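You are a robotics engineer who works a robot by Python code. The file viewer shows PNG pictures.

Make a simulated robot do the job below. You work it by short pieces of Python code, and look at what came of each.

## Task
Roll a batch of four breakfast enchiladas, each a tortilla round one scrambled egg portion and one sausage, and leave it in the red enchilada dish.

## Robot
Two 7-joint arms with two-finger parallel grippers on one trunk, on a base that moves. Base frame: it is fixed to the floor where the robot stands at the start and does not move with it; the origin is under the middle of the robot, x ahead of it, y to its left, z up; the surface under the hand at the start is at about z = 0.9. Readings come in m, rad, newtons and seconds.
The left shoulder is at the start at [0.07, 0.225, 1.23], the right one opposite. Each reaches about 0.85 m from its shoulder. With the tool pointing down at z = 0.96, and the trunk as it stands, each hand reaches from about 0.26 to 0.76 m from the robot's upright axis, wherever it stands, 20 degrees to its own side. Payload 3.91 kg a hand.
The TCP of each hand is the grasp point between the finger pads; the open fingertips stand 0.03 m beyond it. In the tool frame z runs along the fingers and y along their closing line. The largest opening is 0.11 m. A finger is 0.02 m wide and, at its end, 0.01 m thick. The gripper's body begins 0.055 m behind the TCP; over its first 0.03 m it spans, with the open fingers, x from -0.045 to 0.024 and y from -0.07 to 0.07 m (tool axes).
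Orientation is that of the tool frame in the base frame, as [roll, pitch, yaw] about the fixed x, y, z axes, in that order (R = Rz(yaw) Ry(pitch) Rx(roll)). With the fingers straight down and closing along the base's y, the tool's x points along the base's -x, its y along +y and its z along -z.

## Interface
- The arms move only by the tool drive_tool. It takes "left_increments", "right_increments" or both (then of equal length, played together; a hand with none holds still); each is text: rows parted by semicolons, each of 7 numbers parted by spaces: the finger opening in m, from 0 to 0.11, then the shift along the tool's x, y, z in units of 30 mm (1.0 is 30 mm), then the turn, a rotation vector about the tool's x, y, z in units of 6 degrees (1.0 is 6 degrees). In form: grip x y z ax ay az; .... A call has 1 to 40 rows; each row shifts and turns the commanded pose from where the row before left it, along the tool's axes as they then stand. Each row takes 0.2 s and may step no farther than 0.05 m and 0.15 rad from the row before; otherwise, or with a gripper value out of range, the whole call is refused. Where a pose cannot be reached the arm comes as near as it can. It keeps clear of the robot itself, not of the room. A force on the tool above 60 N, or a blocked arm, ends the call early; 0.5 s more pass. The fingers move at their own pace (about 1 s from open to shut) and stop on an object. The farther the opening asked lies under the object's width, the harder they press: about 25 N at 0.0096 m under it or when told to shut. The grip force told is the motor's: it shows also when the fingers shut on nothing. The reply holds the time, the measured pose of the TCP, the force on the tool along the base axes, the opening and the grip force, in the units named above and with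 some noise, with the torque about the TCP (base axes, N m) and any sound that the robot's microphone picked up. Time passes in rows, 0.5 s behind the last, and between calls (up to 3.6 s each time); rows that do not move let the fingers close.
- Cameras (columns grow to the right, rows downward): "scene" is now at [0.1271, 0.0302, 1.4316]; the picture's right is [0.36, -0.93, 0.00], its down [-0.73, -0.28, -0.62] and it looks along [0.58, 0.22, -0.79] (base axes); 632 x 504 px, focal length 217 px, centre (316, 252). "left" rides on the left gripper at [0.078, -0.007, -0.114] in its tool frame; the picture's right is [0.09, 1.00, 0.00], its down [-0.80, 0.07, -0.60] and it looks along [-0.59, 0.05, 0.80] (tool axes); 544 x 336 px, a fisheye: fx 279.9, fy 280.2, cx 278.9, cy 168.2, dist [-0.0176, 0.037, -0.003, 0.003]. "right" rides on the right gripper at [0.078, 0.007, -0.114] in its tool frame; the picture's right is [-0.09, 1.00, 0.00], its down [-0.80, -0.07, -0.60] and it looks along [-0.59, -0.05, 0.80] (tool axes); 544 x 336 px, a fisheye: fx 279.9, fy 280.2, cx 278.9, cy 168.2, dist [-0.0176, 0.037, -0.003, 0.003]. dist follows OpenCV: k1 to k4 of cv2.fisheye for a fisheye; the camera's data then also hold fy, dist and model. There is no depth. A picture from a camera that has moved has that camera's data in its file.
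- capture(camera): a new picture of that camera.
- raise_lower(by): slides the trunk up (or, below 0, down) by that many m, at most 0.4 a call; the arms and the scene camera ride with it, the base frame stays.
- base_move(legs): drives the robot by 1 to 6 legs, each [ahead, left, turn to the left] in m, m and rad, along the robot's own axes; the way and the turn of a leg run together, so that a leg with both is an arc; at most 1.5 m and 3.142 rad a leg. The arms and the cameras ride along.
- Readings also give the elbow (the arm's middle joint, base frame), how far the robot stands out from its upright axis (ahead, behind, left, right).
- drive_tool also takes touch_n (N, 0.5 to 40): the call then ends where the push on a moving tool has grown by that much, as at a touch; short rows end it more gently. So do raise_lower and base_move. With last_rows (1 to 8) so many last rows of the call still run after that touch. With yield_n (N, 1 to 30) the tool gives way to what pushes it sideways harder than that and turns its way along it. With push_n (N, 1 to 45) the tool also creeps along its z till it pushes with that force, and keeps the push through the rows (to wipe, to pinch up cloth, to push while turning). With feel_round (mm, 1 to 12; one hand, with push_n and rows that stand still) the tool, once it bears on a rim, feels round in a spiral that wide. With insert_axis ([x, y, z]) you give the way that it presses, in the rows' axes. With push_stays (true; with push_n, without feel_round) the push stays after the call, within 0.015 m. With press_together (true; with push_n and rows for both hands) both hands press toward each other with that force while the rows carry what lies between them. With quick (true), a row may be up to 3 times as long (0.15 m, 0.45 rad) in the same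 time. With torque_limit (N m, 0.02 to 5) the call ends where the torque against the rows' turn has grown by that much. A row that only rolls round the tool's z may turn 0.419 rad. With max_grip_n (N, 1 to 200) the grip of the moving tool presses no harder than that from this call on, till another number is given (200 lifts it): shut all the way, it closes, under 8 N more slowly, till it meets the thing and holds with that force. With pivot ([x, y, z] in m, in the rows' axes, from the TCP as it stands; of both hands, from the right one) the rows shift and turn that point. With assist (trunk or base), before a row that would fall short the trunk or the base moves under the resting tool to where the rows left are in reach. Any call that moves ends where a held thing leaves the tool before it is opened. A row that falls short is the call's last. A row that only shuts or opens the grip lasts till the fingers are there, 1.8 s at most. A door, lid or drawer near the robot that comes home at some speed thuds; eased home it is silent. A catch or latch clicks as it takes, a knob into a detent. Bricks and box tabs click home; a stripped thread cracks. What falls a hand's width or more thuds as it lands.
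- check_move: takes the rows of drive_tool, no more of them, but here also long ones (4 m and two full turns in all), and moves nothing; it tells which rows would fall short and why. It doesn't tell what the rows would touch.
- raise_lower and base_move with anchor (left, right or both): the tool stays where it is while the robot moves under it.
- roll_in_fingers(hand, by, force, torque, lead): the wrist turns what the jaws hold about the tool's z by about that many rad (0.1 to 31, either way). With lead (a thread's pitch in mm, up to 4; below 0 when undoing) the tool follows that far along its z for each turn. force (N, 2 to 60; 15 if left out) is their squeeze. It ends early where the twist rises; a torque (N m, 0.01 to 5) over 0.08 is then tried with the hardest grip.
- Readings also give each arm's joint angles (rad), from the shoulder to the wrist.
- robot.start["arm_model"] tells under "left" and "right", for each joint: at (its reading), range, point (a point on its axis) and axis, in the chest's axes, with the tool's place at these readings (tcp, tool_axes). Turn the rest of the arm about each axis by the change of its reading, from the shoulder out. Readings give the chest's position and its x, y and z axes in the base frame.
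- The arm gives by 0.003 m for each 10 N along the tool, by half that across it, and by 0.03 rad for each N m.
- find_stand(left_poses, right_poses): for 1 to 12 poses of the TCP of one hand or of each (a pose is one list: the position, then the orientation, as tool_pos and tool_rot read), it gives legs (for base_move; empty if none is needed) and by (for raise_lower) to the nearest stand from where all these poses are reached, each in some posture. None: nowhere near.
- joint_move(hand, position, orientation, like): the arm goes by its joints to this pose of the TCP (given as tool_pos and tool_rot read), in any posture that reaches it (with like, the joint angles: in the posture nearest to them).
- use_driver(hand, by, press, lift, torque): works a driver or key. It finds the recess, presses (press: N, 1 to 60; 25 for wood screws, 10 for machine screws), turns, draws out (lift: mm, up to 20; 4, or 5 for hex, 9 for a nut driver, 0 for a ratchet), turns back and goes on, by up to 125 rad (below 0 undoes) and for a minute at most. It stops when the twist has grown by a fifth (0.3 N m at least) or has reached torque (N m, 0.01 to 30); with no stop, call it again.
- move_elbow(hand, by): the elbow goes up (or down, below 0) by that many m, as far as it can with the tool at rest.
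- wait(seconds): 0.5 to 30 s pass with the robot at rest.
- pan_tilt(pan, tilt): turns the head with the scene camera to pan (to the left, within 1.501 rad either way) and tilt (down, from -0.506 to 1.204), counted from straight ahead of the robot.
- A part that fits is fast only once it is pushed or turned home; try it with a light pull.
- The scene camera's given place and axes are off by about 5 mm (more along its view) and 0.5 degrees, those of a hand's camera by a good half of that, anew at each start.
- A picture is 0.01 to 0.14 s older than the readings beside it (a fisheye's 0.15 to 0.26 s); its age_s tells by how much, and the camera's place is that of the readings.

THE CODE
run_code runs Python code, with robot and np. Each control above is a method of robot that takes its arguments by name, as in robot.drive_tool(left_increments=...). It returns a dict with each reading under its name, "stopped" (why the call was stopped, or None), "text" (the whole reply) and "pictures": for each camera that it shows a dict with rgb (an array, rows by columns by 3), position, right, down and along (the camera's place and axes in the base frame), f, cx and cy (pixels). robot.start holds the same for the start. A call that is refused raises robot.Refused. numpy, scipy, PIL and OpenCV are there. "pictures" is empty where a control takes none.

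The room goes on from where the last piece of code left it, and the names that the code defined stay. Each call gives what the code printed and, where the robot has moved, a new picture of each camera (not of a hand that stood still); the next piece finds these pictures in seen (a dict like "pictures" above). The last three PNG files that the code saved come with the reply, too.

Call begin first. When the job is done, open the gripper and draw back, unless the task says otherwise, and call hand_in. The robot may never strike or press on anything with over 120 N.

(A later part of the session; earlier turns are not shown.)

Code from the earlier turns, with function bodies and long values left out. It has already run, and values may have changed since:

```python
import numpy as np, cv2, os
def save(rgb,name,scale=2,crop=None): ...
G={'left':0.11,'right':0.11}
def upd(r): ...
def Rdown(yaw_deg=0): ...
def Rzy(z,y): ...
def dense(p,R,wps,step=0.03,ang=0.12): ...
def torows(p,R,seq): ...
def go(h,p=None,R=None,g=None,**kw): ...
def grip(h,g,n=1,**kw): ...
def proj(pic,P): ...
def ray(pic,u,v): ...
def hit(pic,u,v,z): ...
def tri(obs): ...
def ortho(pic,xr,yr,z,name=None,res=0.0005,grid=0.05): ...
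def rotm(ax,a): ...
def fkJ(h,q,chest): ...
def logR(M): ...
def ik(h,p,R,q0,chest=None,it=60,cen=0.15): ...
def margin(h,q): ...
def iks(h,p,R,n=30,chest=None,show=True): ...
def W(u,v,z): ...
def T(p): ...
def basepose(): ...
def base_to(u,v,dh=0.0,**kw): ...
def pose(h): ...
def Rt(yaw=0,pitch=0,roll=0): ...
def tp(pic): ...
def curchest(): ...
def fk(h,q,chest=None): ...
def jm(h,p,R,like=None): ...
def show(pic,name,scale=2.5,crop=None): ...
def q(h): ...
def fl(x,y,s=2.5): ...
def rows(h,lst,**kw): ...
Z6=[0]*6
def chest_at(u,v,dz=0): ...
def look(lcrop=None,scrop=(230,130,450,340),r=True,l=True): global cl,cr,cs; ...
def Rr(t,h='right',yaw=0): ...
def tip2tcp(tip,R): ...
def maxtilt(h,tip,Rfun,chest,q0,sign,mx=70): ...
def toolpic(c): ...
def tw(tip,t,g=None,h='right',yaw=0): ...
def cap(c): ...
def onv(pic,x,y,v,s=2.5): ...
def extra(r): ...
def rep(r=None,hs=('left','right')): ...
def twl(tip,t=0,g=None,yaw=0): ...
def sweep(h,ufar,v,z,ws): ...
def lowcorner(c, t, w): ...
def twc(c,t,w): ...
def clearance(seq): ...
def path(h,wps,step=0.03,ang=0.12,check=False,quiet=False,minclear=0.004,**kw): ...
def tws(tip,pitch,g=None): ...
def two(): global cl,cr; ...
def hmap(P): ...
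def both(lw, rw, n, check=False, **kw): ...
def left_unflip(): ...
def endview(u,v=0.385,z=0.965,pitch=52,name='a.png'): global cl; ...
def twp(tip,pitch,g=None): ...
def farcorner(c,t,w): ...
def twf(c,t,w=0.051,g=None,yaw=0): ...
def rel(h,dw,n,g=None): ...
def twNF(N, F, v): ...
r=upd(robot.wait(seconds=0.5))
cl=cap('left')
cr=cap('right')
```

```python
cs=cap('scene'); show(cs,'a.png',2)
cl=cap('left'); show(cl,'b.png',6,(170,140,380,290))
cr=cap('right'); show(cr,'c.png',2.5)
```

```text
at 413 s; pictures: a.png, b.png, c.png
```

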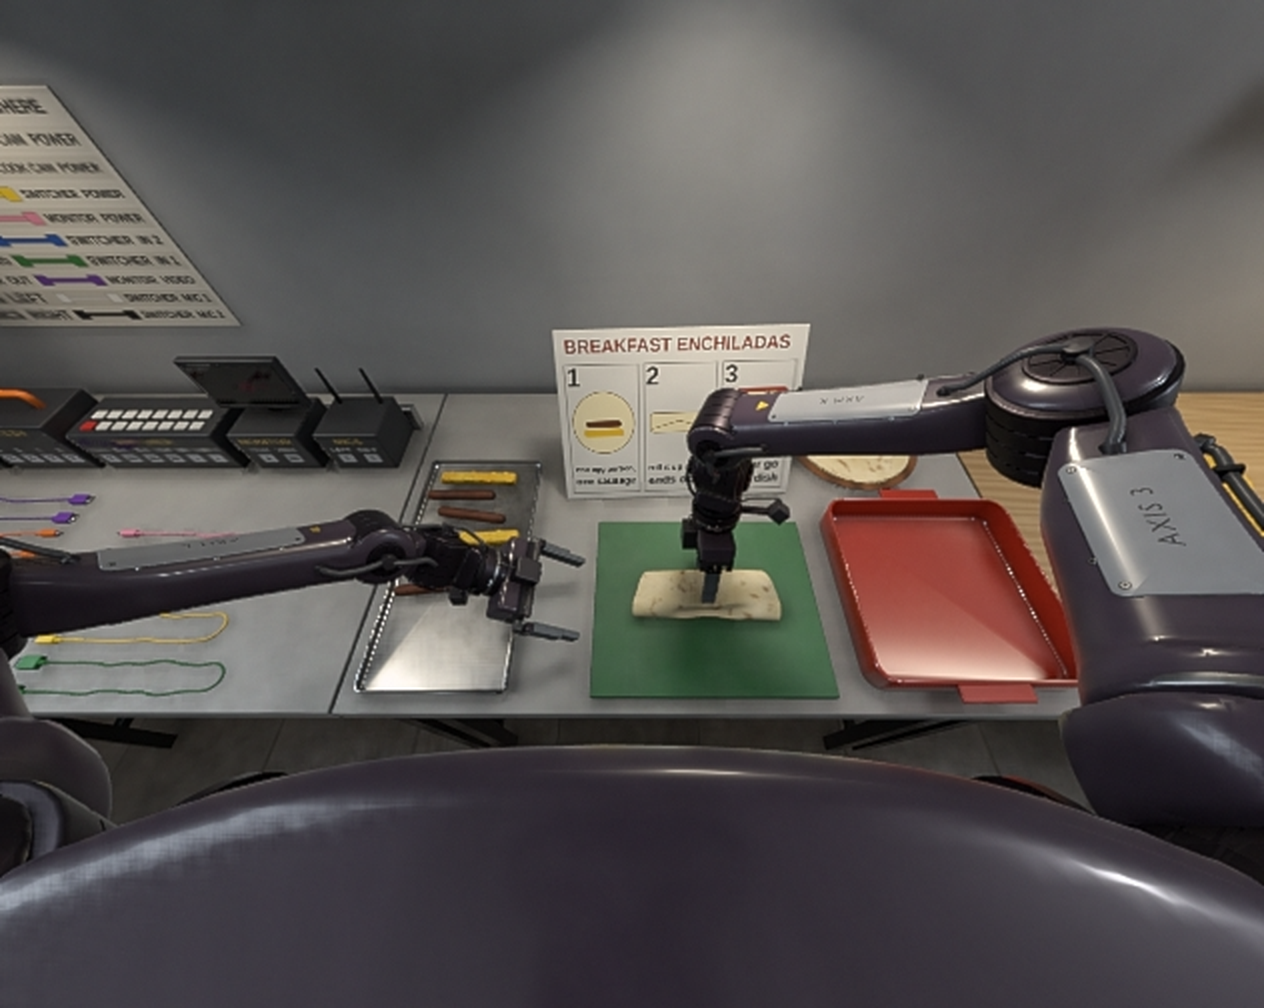

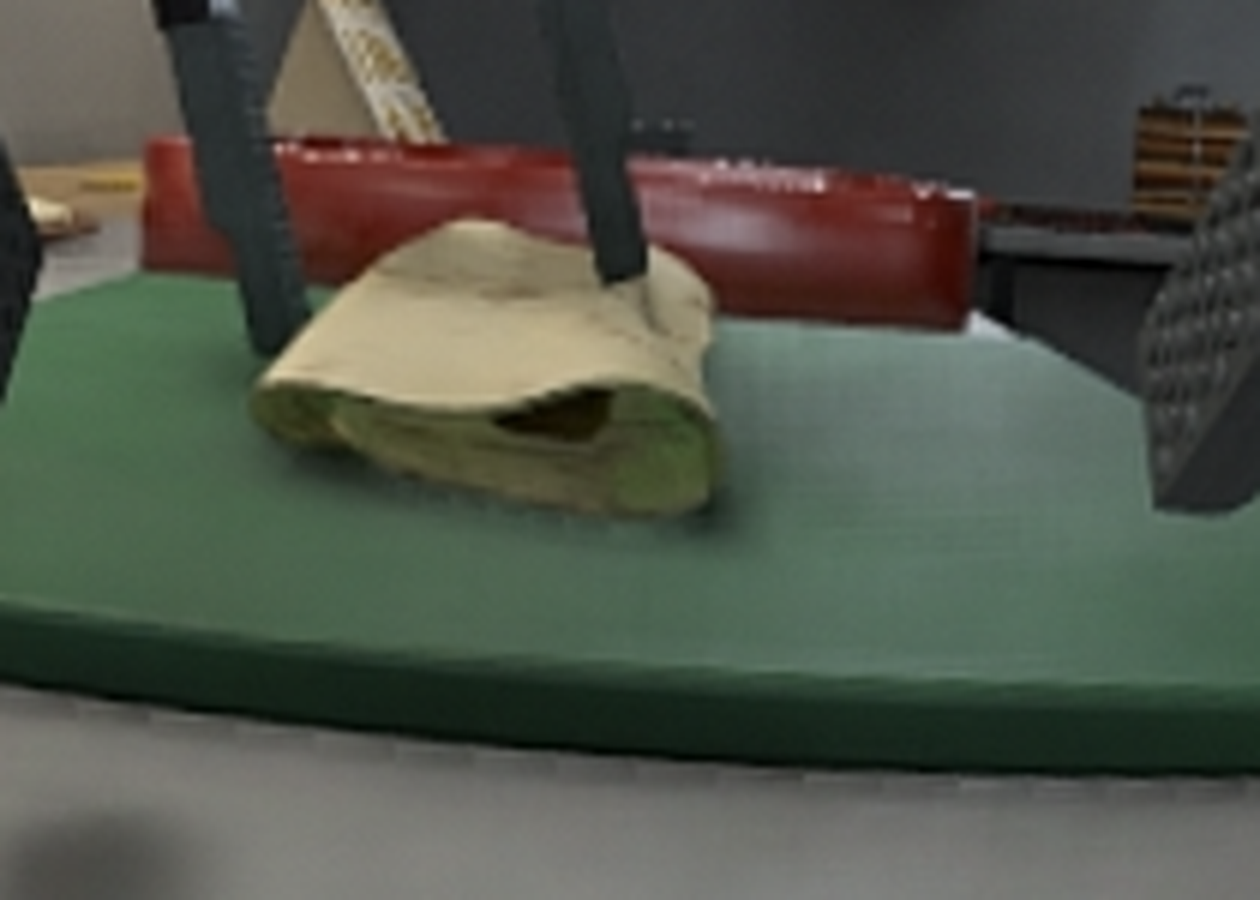

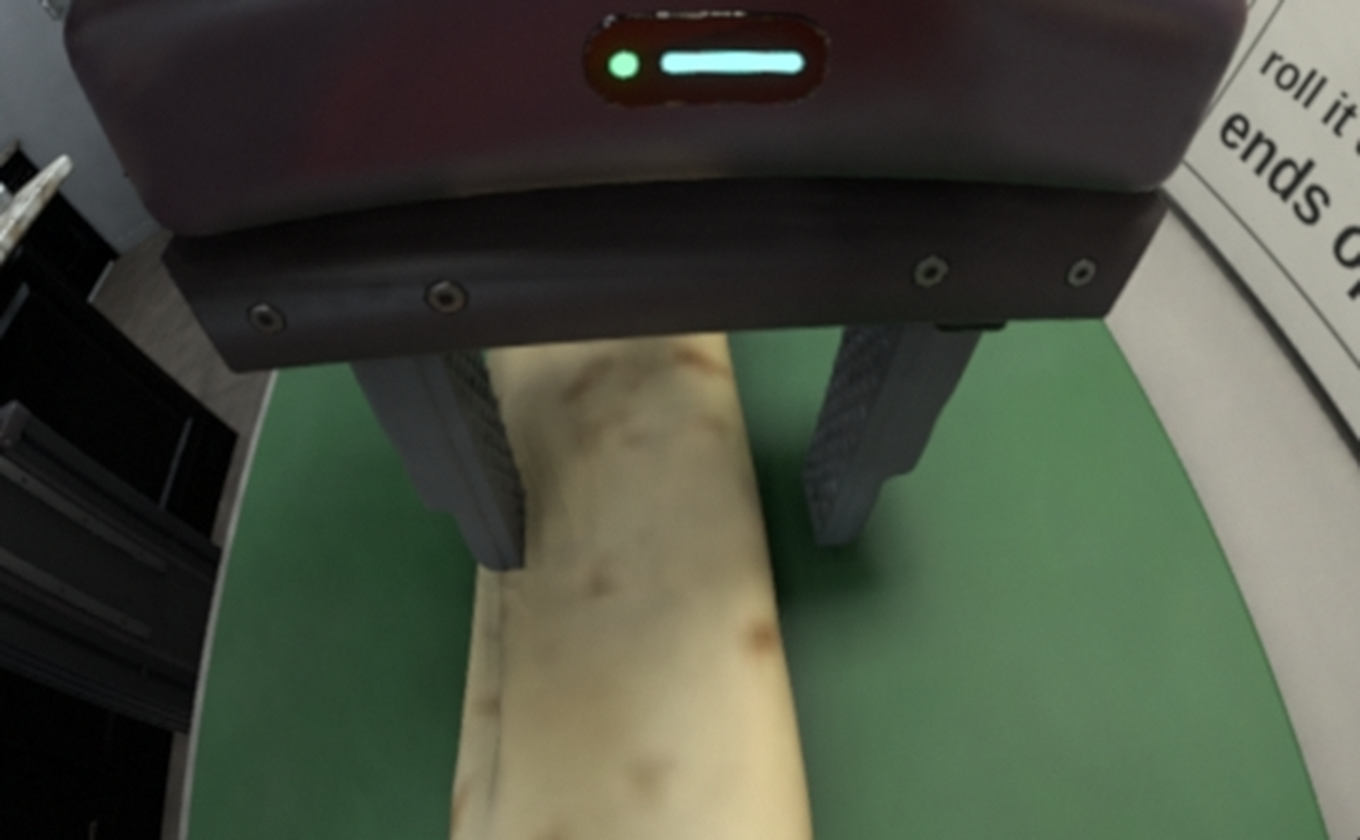

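```python
def ev(name='a.png'):
    global cl
    cl=cap('left'); show(cl,name,6,(170,140,380,290))
path('right',[twNF((0.479,0.936),(0.535,0.919),0.162),twNF((0.479,0.936),(0.530,0.919),0.162),twNF((0.479,0.936),(0.525,0.919),0.162)],step=0.01,max_grip_n=20)
robot.wait(seconds=0.5)
ev('a.png')
path('right',[twNF((0.479,0.9345),(0.525,0.9185),0.162)],step=0.002)
r=upd(robot.wait(seconds=0.5)); rep(r,('right',))
ev('b.png'); cr=cap('right'); show(cr,'c.png',3.5,(130,110,480,336))
```

```text
right tip [0.5012 0.1617 0.9287] z [-0.35 -0.   -0.94] y [-0.94 -0.    0.35] F [-0.9 -1.2  2.5] w 0.0475 gf 1.0 t 413.7
right tip [0.4993 0.162  0.9274] z [-0.34 -0.01 -0.94] y [-0.94 -0.    0.34] F [-1.3 -1.   7.6] w 0.0482 gf 2.3 t 415.6
right tip [0.5009 0.1627 0.9286] z [-0.34 -0.   -0.94] y [-0.94  0.    0.34] F [-1.1 -1.1  7.6] w 0.05 gf 2.0 t 416.1
at 416 s; pictures: scene, right, a.png, b.png, c.png
```

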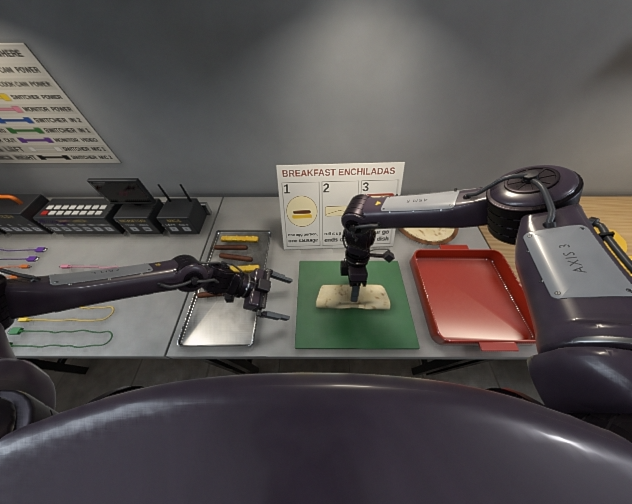

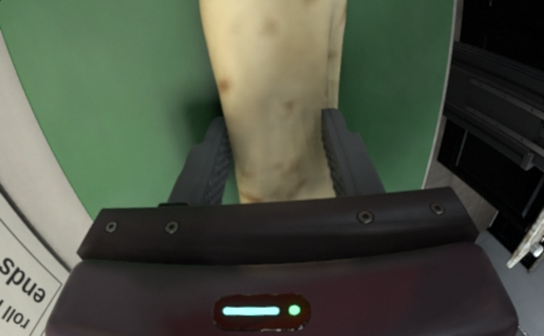

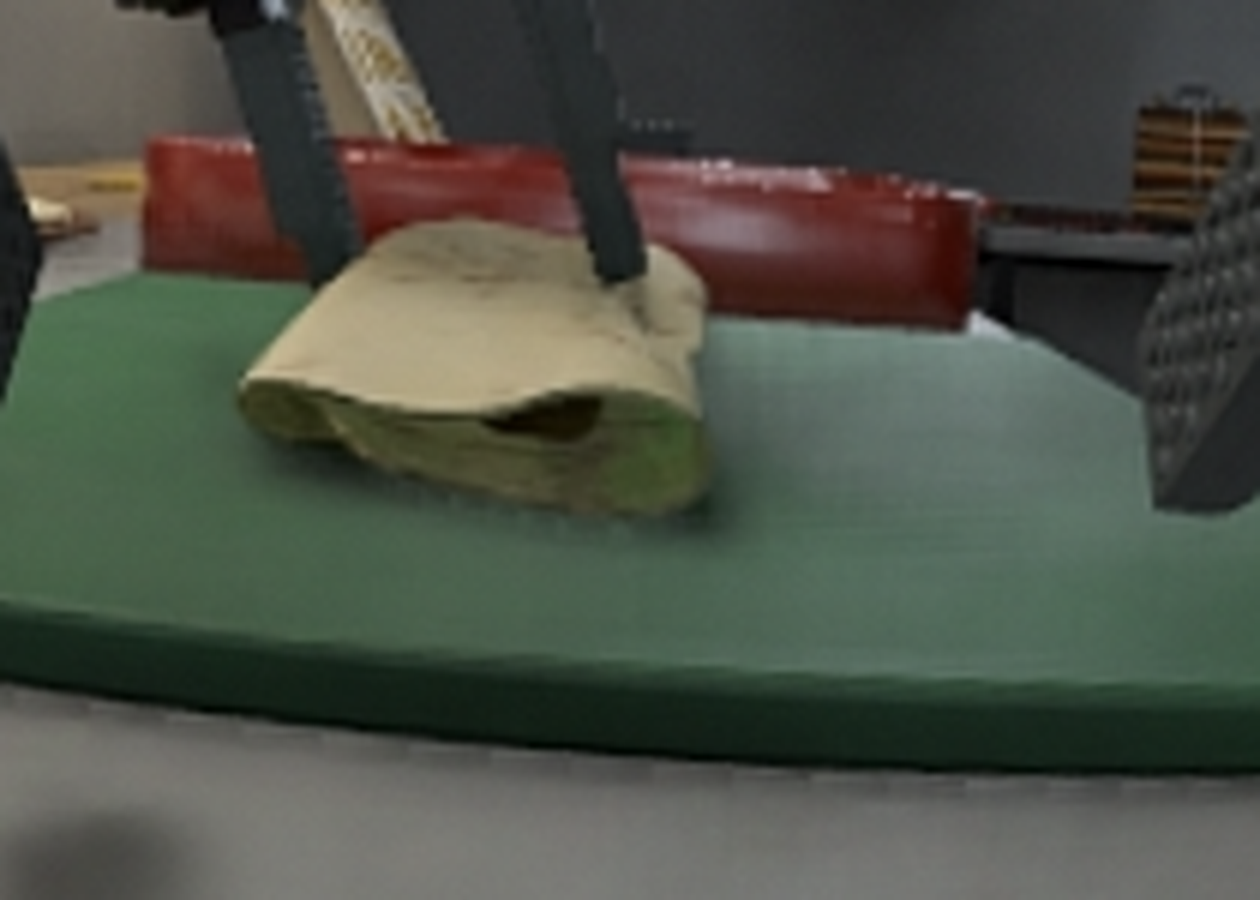

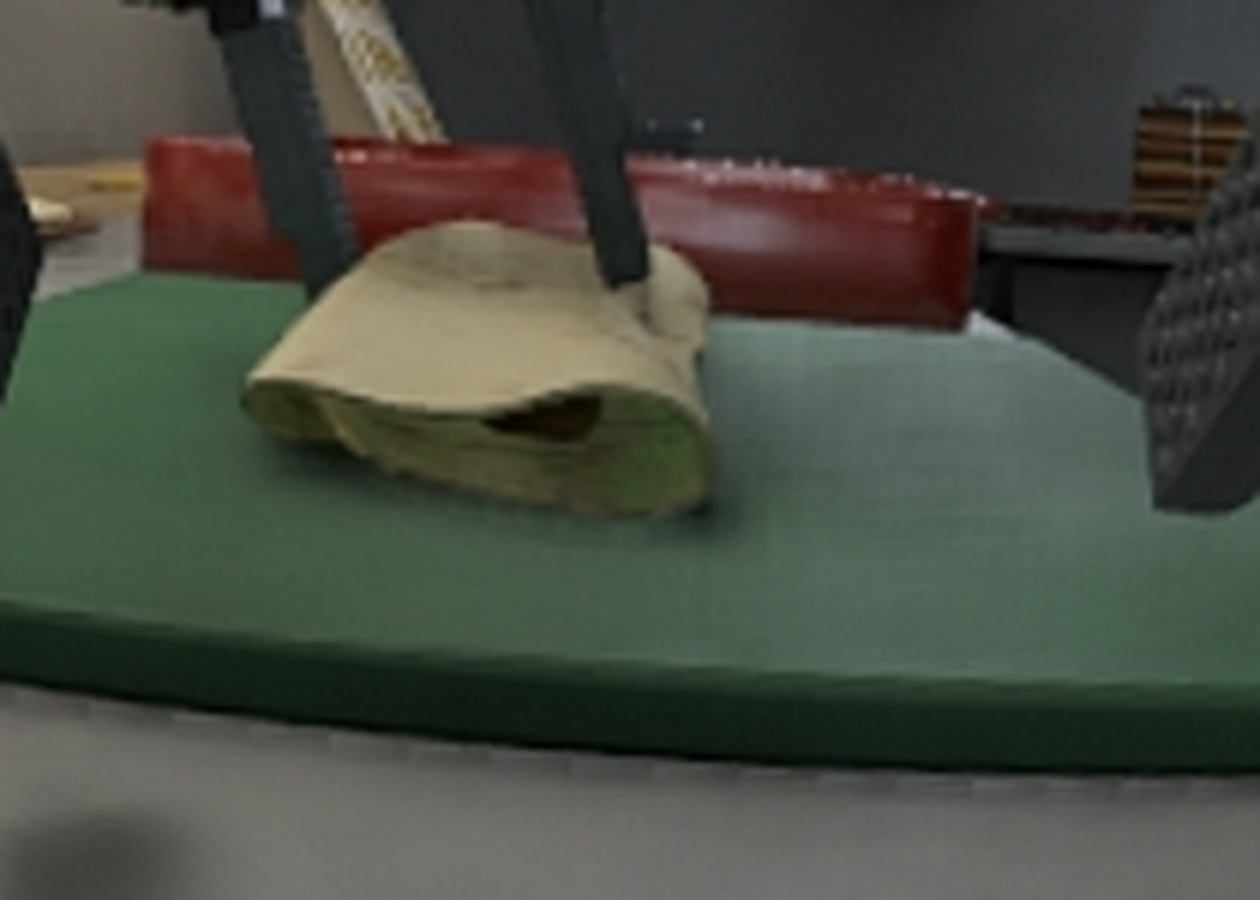

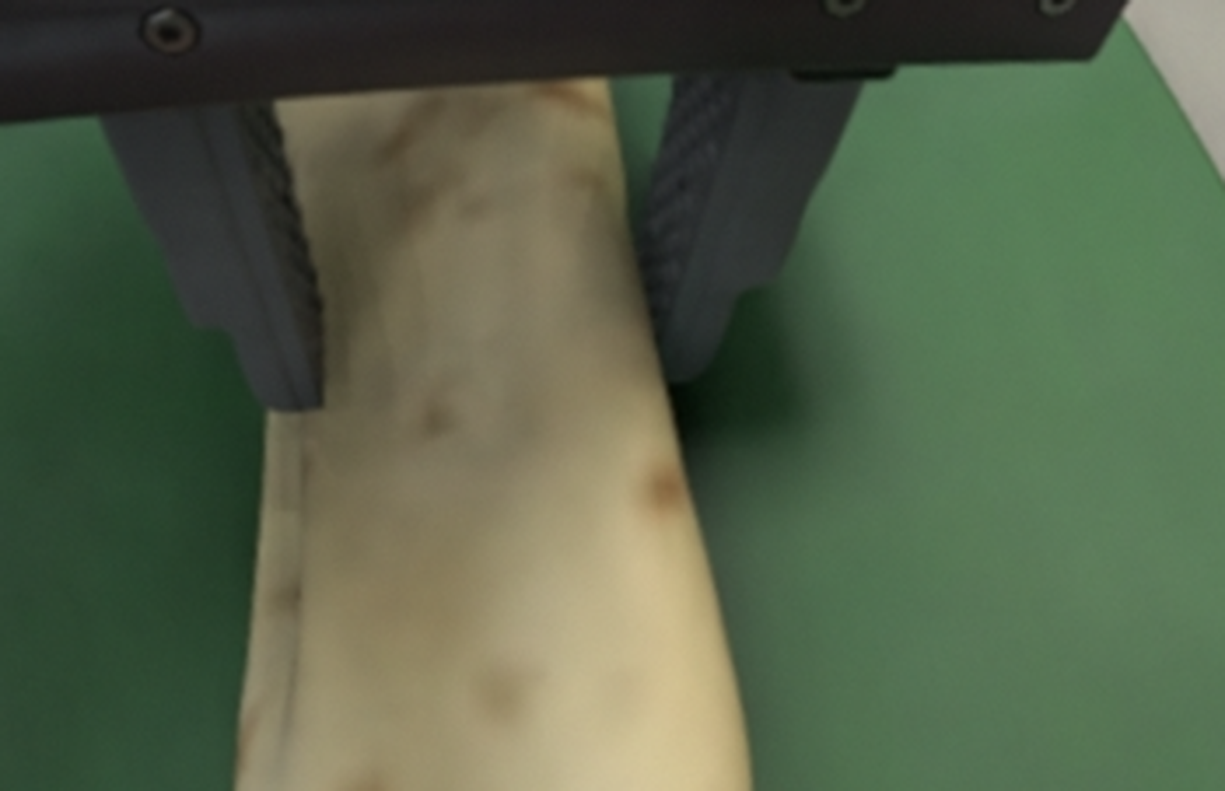

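```python
path('right',[twNF((0.480,0.9360),(0.525,0.9195),0.162)],step=0.002)
r=upd(robot.wait(seconds=0.5)); rep(r,('right',))
path('right',[twNF((0.480+0.003*i,0.9362),(0.525,0.9195+0.0003*i),0.162) for i in range(1,5)],step=0.01,max_grip_n=15)
r=upd(robot.wait(seconds=0.7)); rep(r,('right',))
ev('b.png'); cr=cap('right'); show(cr,'c.png',3.5,(130,110,480,336))
```

```text
right tip [0.5004 0.1628 0.9273] z [-0.34  0.   -0.94] y [-0.94 -0.    0.34] F [-3.9 -1.2  9.1] w 0.0494 gf 3.7 t 417.1
right tip [0.5005 0.1628 0.9273] z [-0.34  0.   -0.94] y [-0.94 -0.    0.34] F [-3.7 -1.2  9.4] w 0.0494 gf 3.6 t 417.6
right tip [0.5099 0.162  0.9275] z [-0.42  0.   -0.91] y [-0.91  0.    0.42] F [-3.2 -1.9  9.3] w 0.0387 gf 4.4 t 418.7
right tip [0.51   0.1618 0.9275] z [-0.42  0.   -0.91] y [-0.91  0.    0.42] F [-2.6 -0.2  9.1] w 0.0383 gf 4.0 t 419.6
at 420 s; pictures: scene, right, b.png, c.png
```

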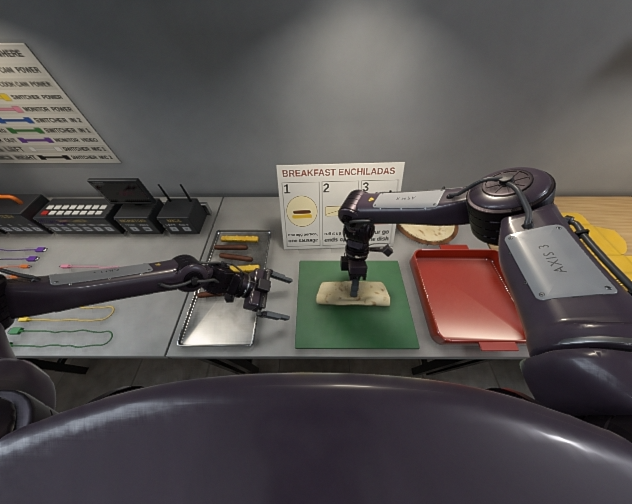

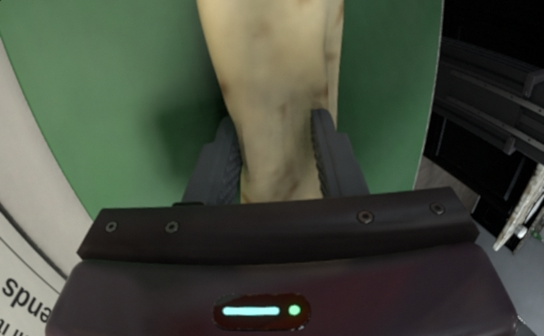

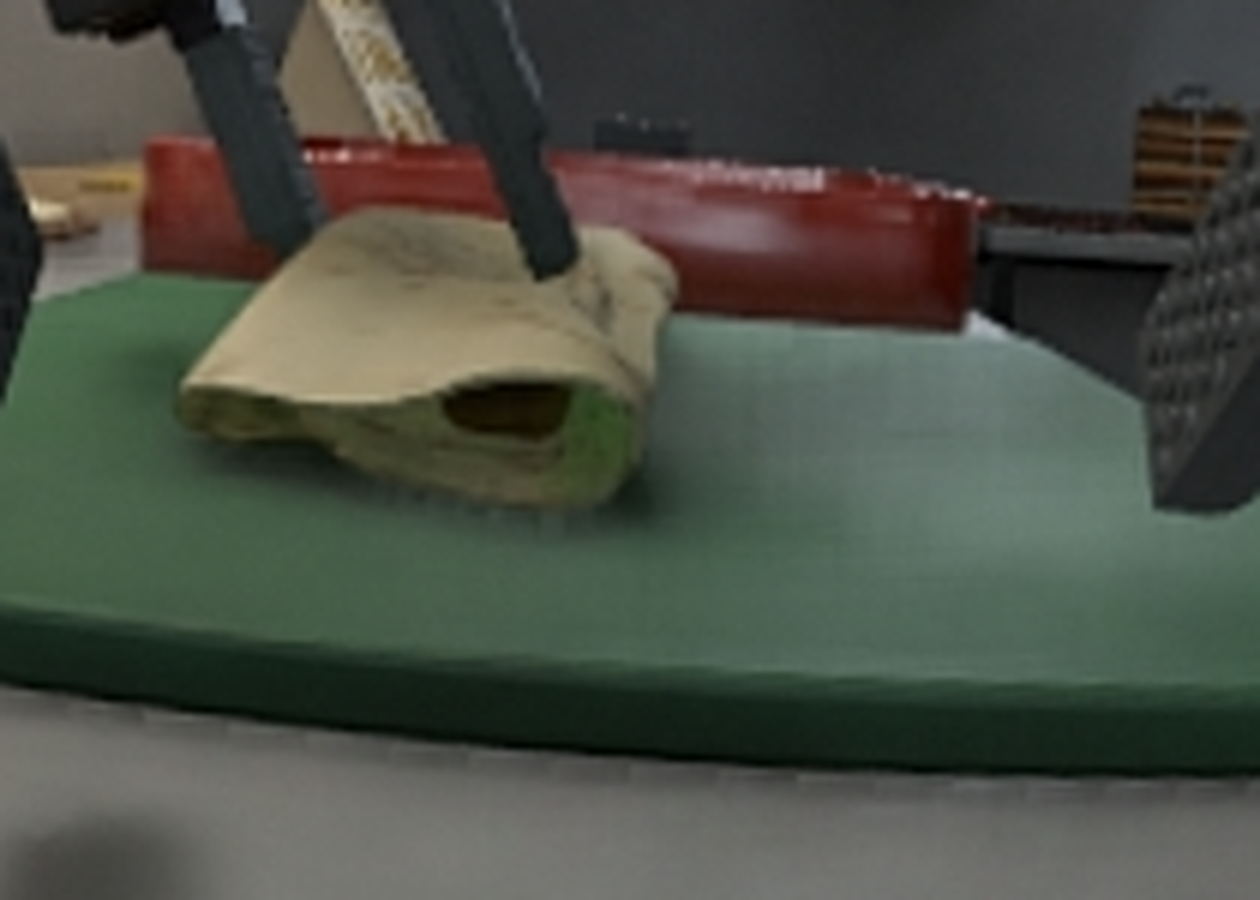

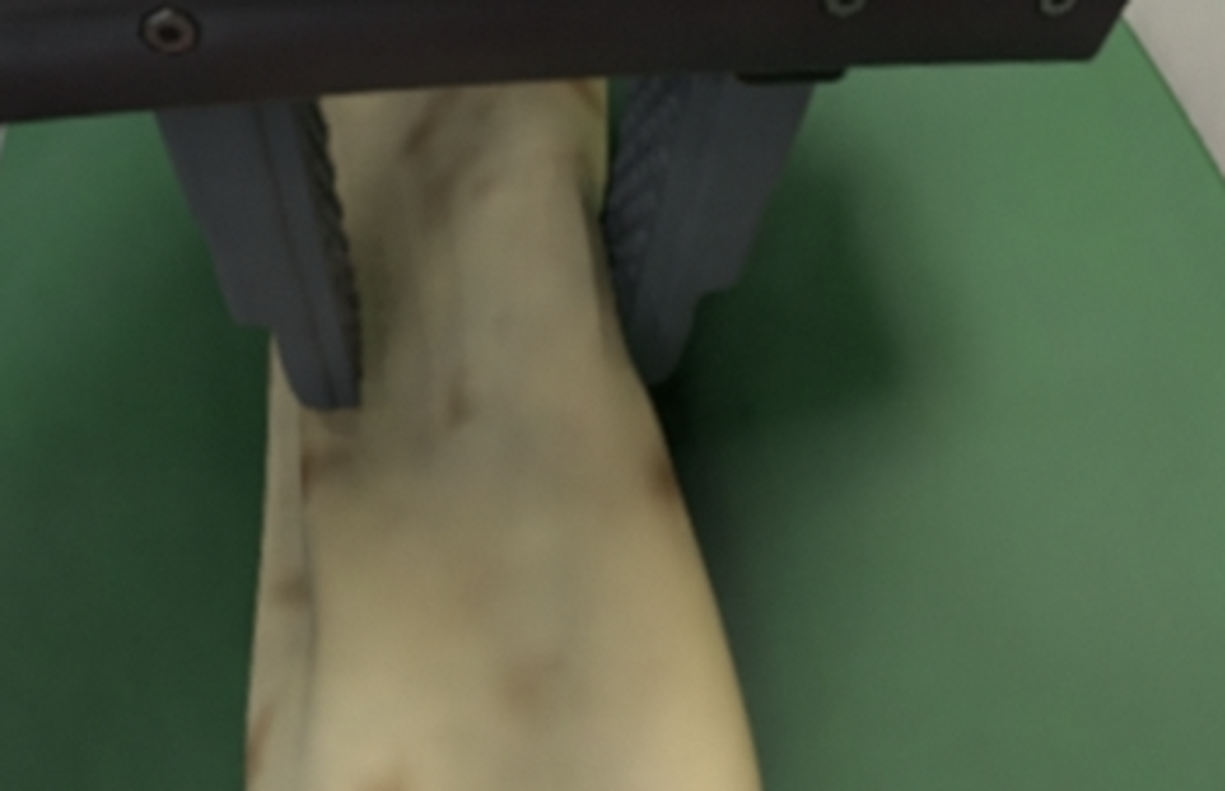

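```python
p,R=pose('right')
path('right',[(p+[0.003,0,0.006],R,0.045),(p+[0.004,0,0.02],R,0.06),tw([0.50,0.162,0.975],0,0.09)],step=0.012,max_grip_n=20)
robot.wait(seconds=0.7)
ev('b.png'); cr=cap('right'); ortho(cr,(0.42,0.60),(0.03,0.30),0.925,'c.png',res=0.0003,grid=0.01)
```

```text
right tip [0.4992 0.1606 0.9726] z [ 0.01 -0.   -1.  ] y [-1.   -0.   -0.01] F [-0.4  0.2  0.4] w 0.0897 gf 0.0 t 421.4
at 422 s; pictures: scene, right, b.png, c.png
```

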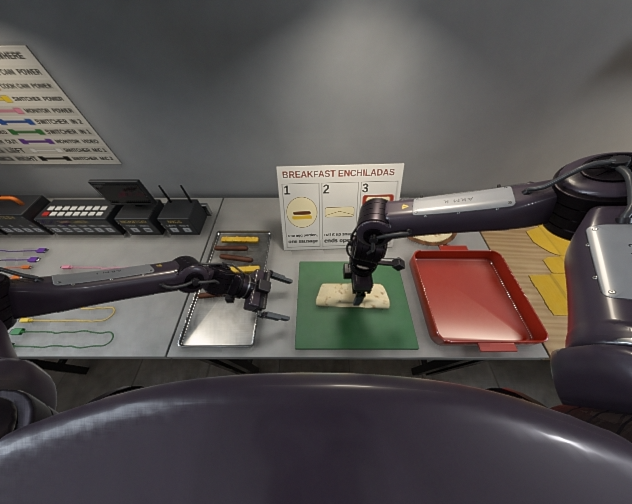

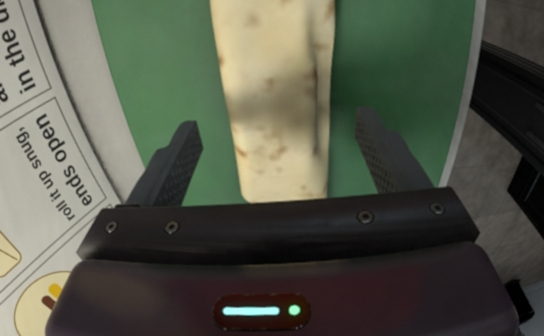

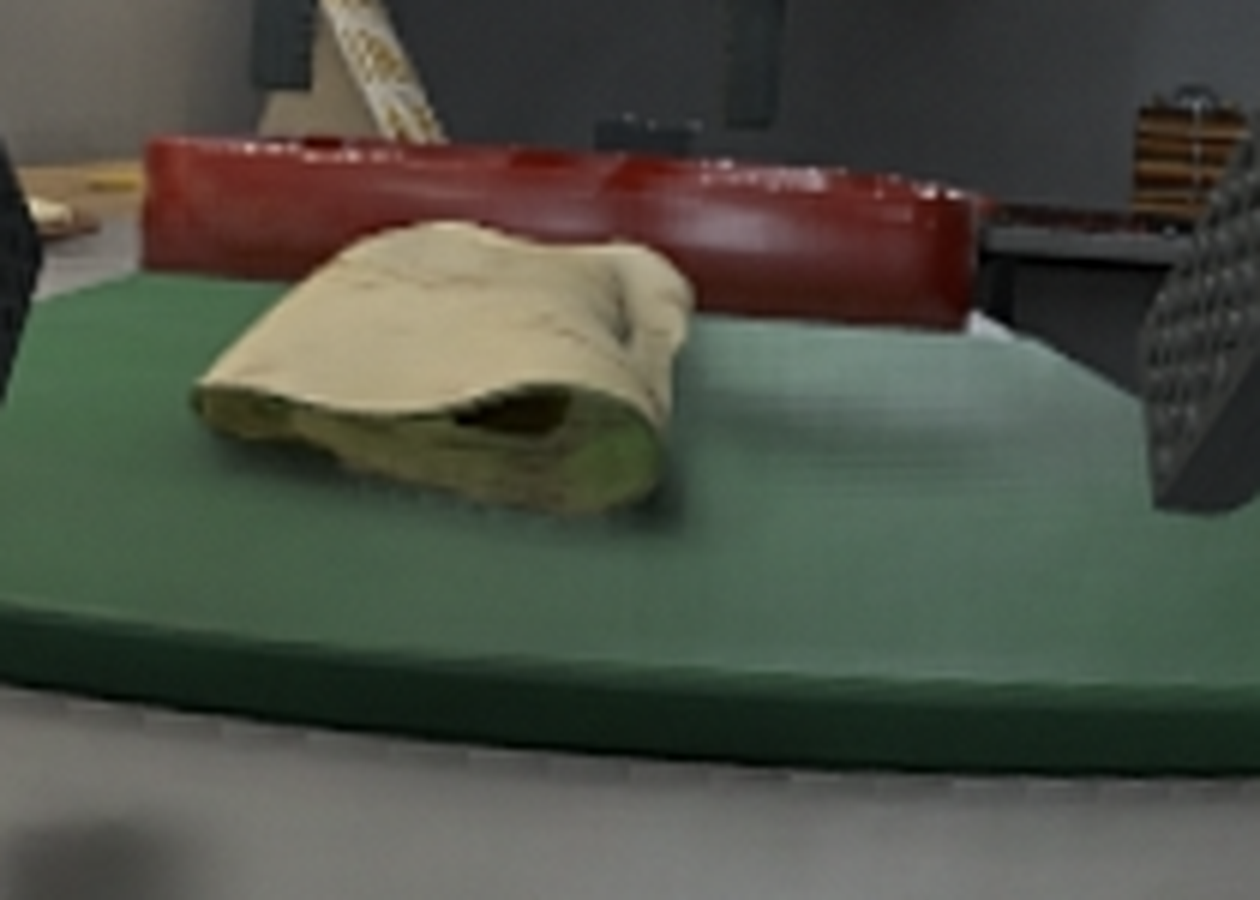

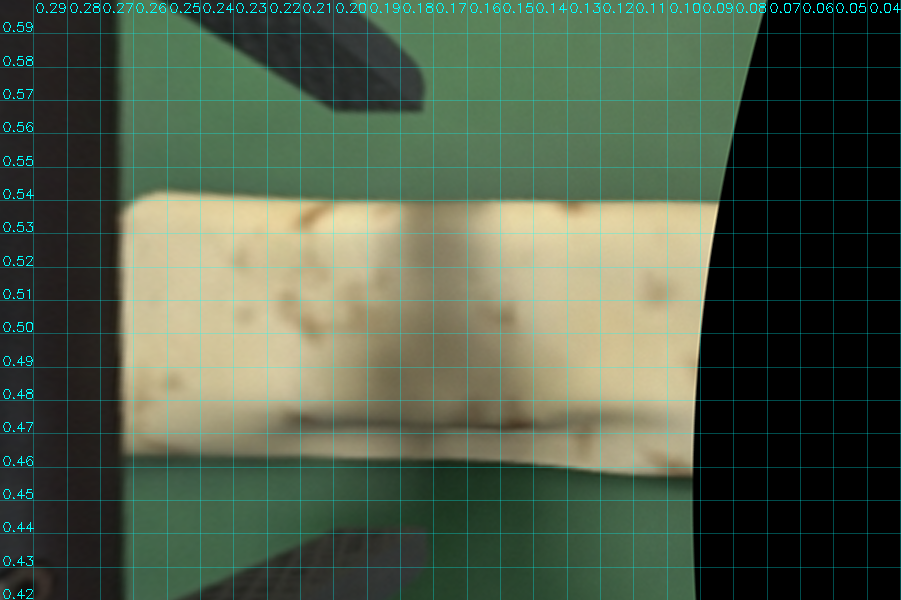

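```python
path('right',[tw([0.501,0.163,0.917],0,0.092)],step=0.02)
path('right',[tw([0.501,0.163,0.917],0,w) for w in (0.08,0.07,0.062)],step=0.02)
grip('right',0.03,1,max_grip_n=4)
r=upd(robot.wait(seconds=0.5)); rep(r,('right',))
path('right',[tw([0.501,0.163,0.965],0,0.03)],step=0.012)
endview(0.50,0.40,0.975,52,'b.png')
rep()
cr=cap('right'); show(cr,'c.png',2.5)
```

```text
right tip [0.5016 0.163  0.9163] z [-0. -0. -1.] y [-1. -0.  0.] F [0.8 0.5 0.2] w 0.0916 gf 0.1 t 423.2
right tip [0.5013 0.1648 0.9187] z [-0.01  0.   -1.  ] y [-1.   -0.    0.01] F [-0.3  0.5 -0. ] w 0.062 gf 0.4 t 424.5
right tip [0.5018 0.1649 0.9182] z [-0.01  0.   -1.  ] y [-1.   -0.    0.01] F [-0.4  0.1  0.6] w 0.0533 gf 5.0 t 426.2
right tip [0.5018 0.1649 0.9182] z [-0.01  0.   -1.  ] y [-1.   -0.    0.01] F [0.1 0.1 0.8] w 0.0533 gf 4.6 t 426.7
right tip [0.5001 0.1625 0.964 ] z [-0.   -0.01 -1.  ] y [-1. -0.  0.] F [-0.4  0.7 -1.5] w 0.0531 gf 5.5 t 428.0
left tip [0.4991 0.3765 0.9567] z [ 0.   -0.79 -0.62] y [ 1. -0.  0.] F [-0.3  0.3 -0.3] w 0.1097 gf 0.1 t 429.1
left tip [0.4991 0.3765 0.9567] z [ 0.   -0.79 -0.62] y [ 1. -0.  0.] F [0.2 0.2 0.2] w 0.1097 gf 0.1 t 429.1
right tip [0.5    0.1623 0.964 ] z [-0.   -0.01 -1.  ] y [-1. -0.  0.] F [0.1 0.1 0.8] w 0.0531 gf 5.8 t 429.1
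at 430 s; pictures: scene, right, left, b.png, c.png
```

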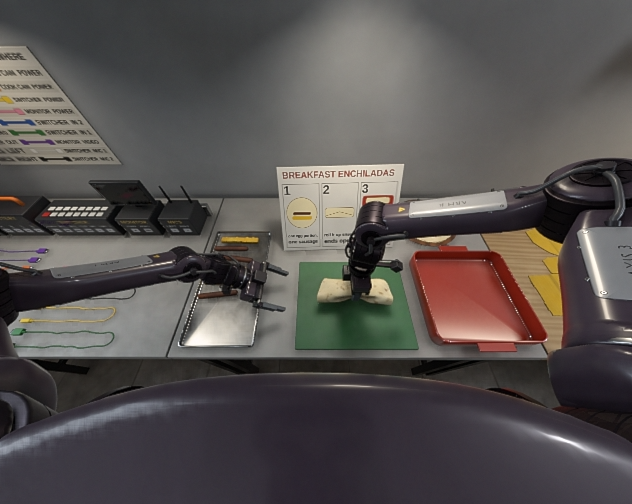

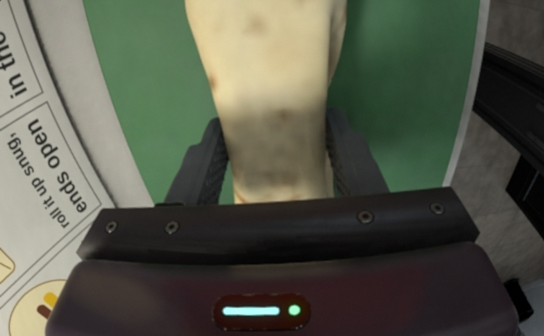

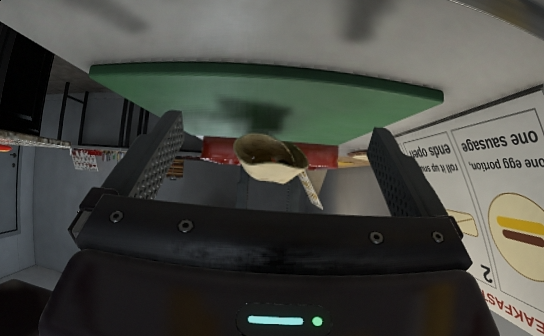

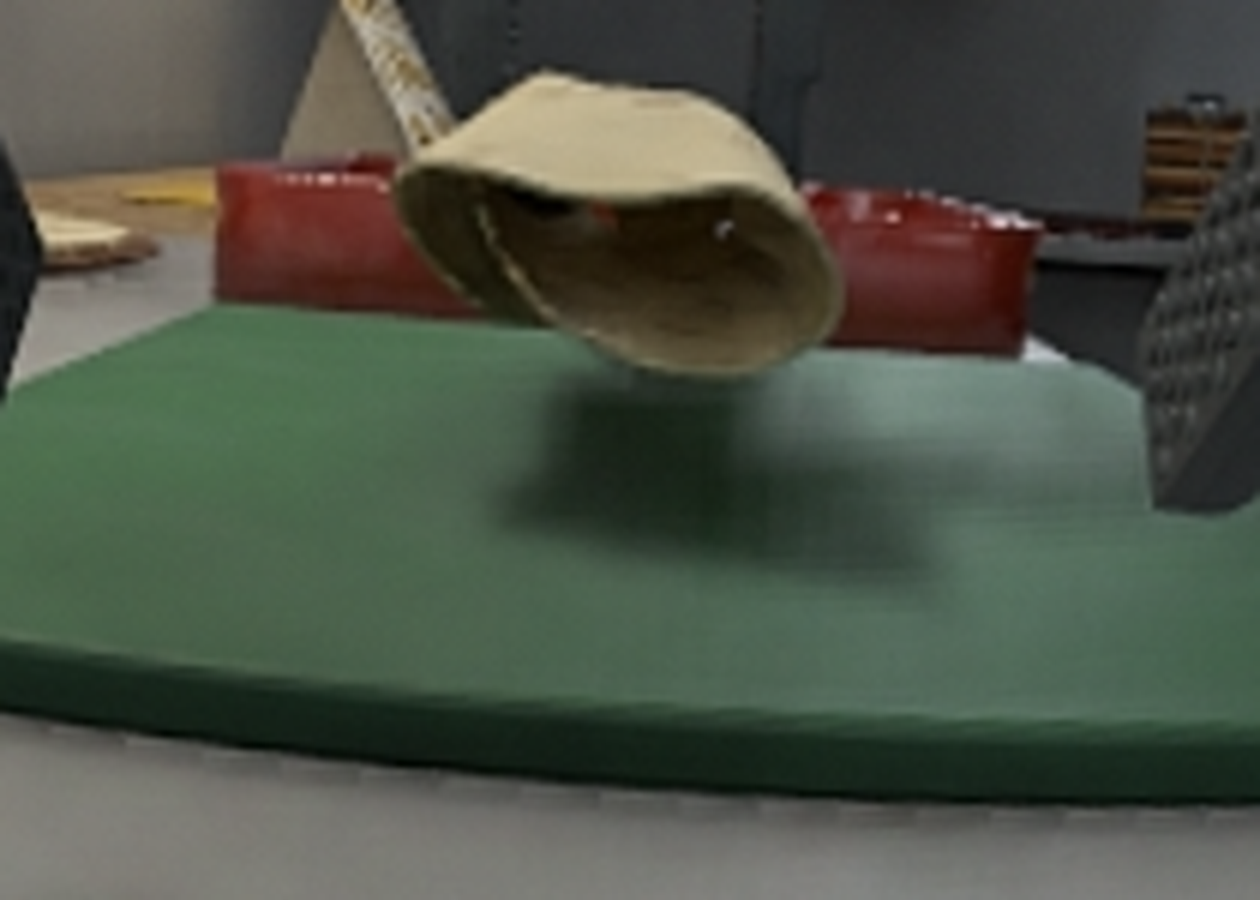

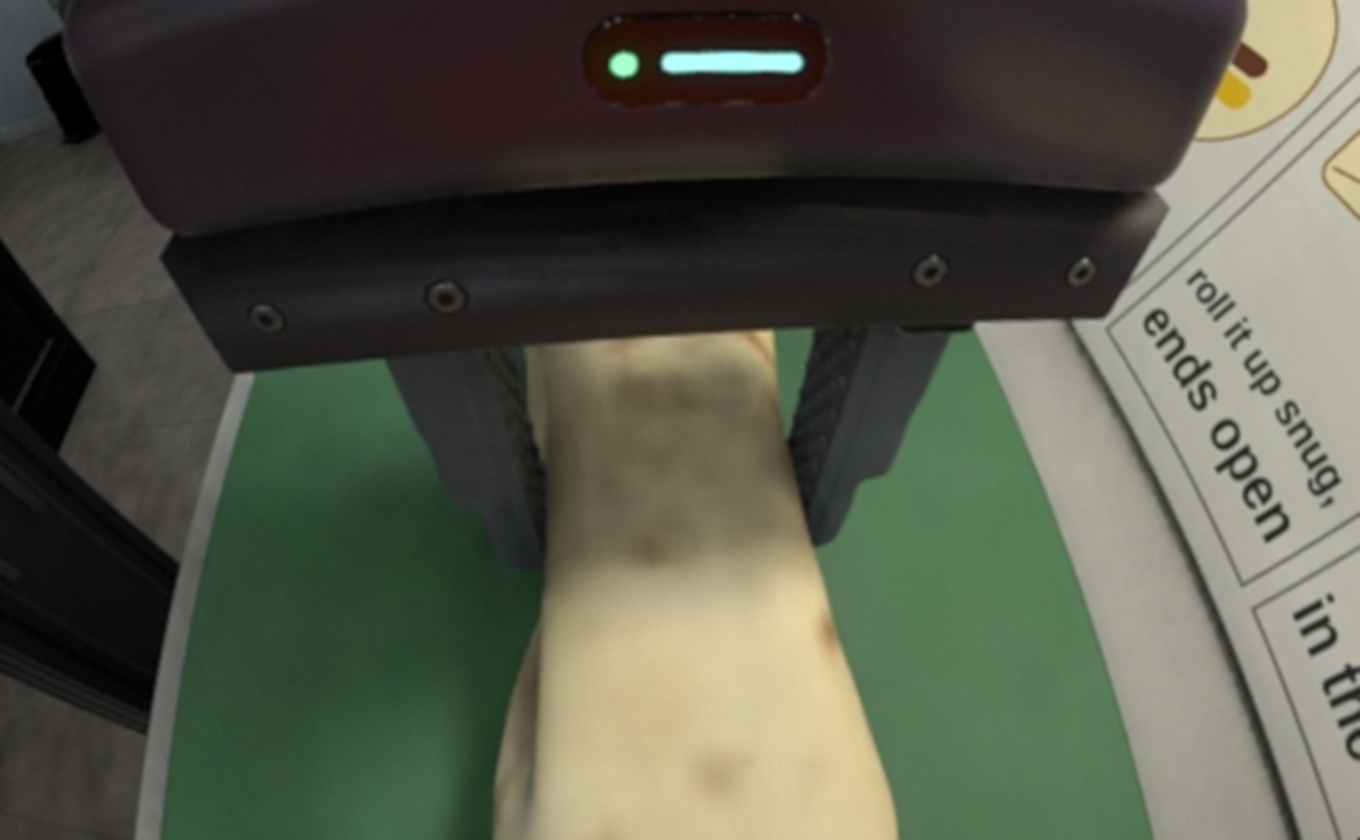

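```python
path('right',[tw([0.501,0.163,1.02],0,0.03)],step=0.015)
robot.wait(seconds=0.5)
cl=cap('left'); show(cl,'a.png',6,(170,80,380,230))
endview(0.55,0.41,0.975,52,'x.png'); show(cl,'b.png',6,(210,80,420,230))
print(cl['position'])
```

```text
right tip [0.5021 0.1629 1.0213] z [ 0.  0. -1.] y [-1.    0.01 -0.  ] F [-0.2  0.2 -1.8] w 0.0531 gf 5.3 t 431.1
left tip [0.553  0.3853 0.9553] z [-0.   -0.79 -0.61] y [ 1.  0. -0.] F [-0.1 -0.5 -0.1] w 0.1097 gf 0.0 t 433.1
[0.54586973 0.54686236 0.98079029]
at 434 s; pictures: scene, right, left, a.png, x.png, b.png
```

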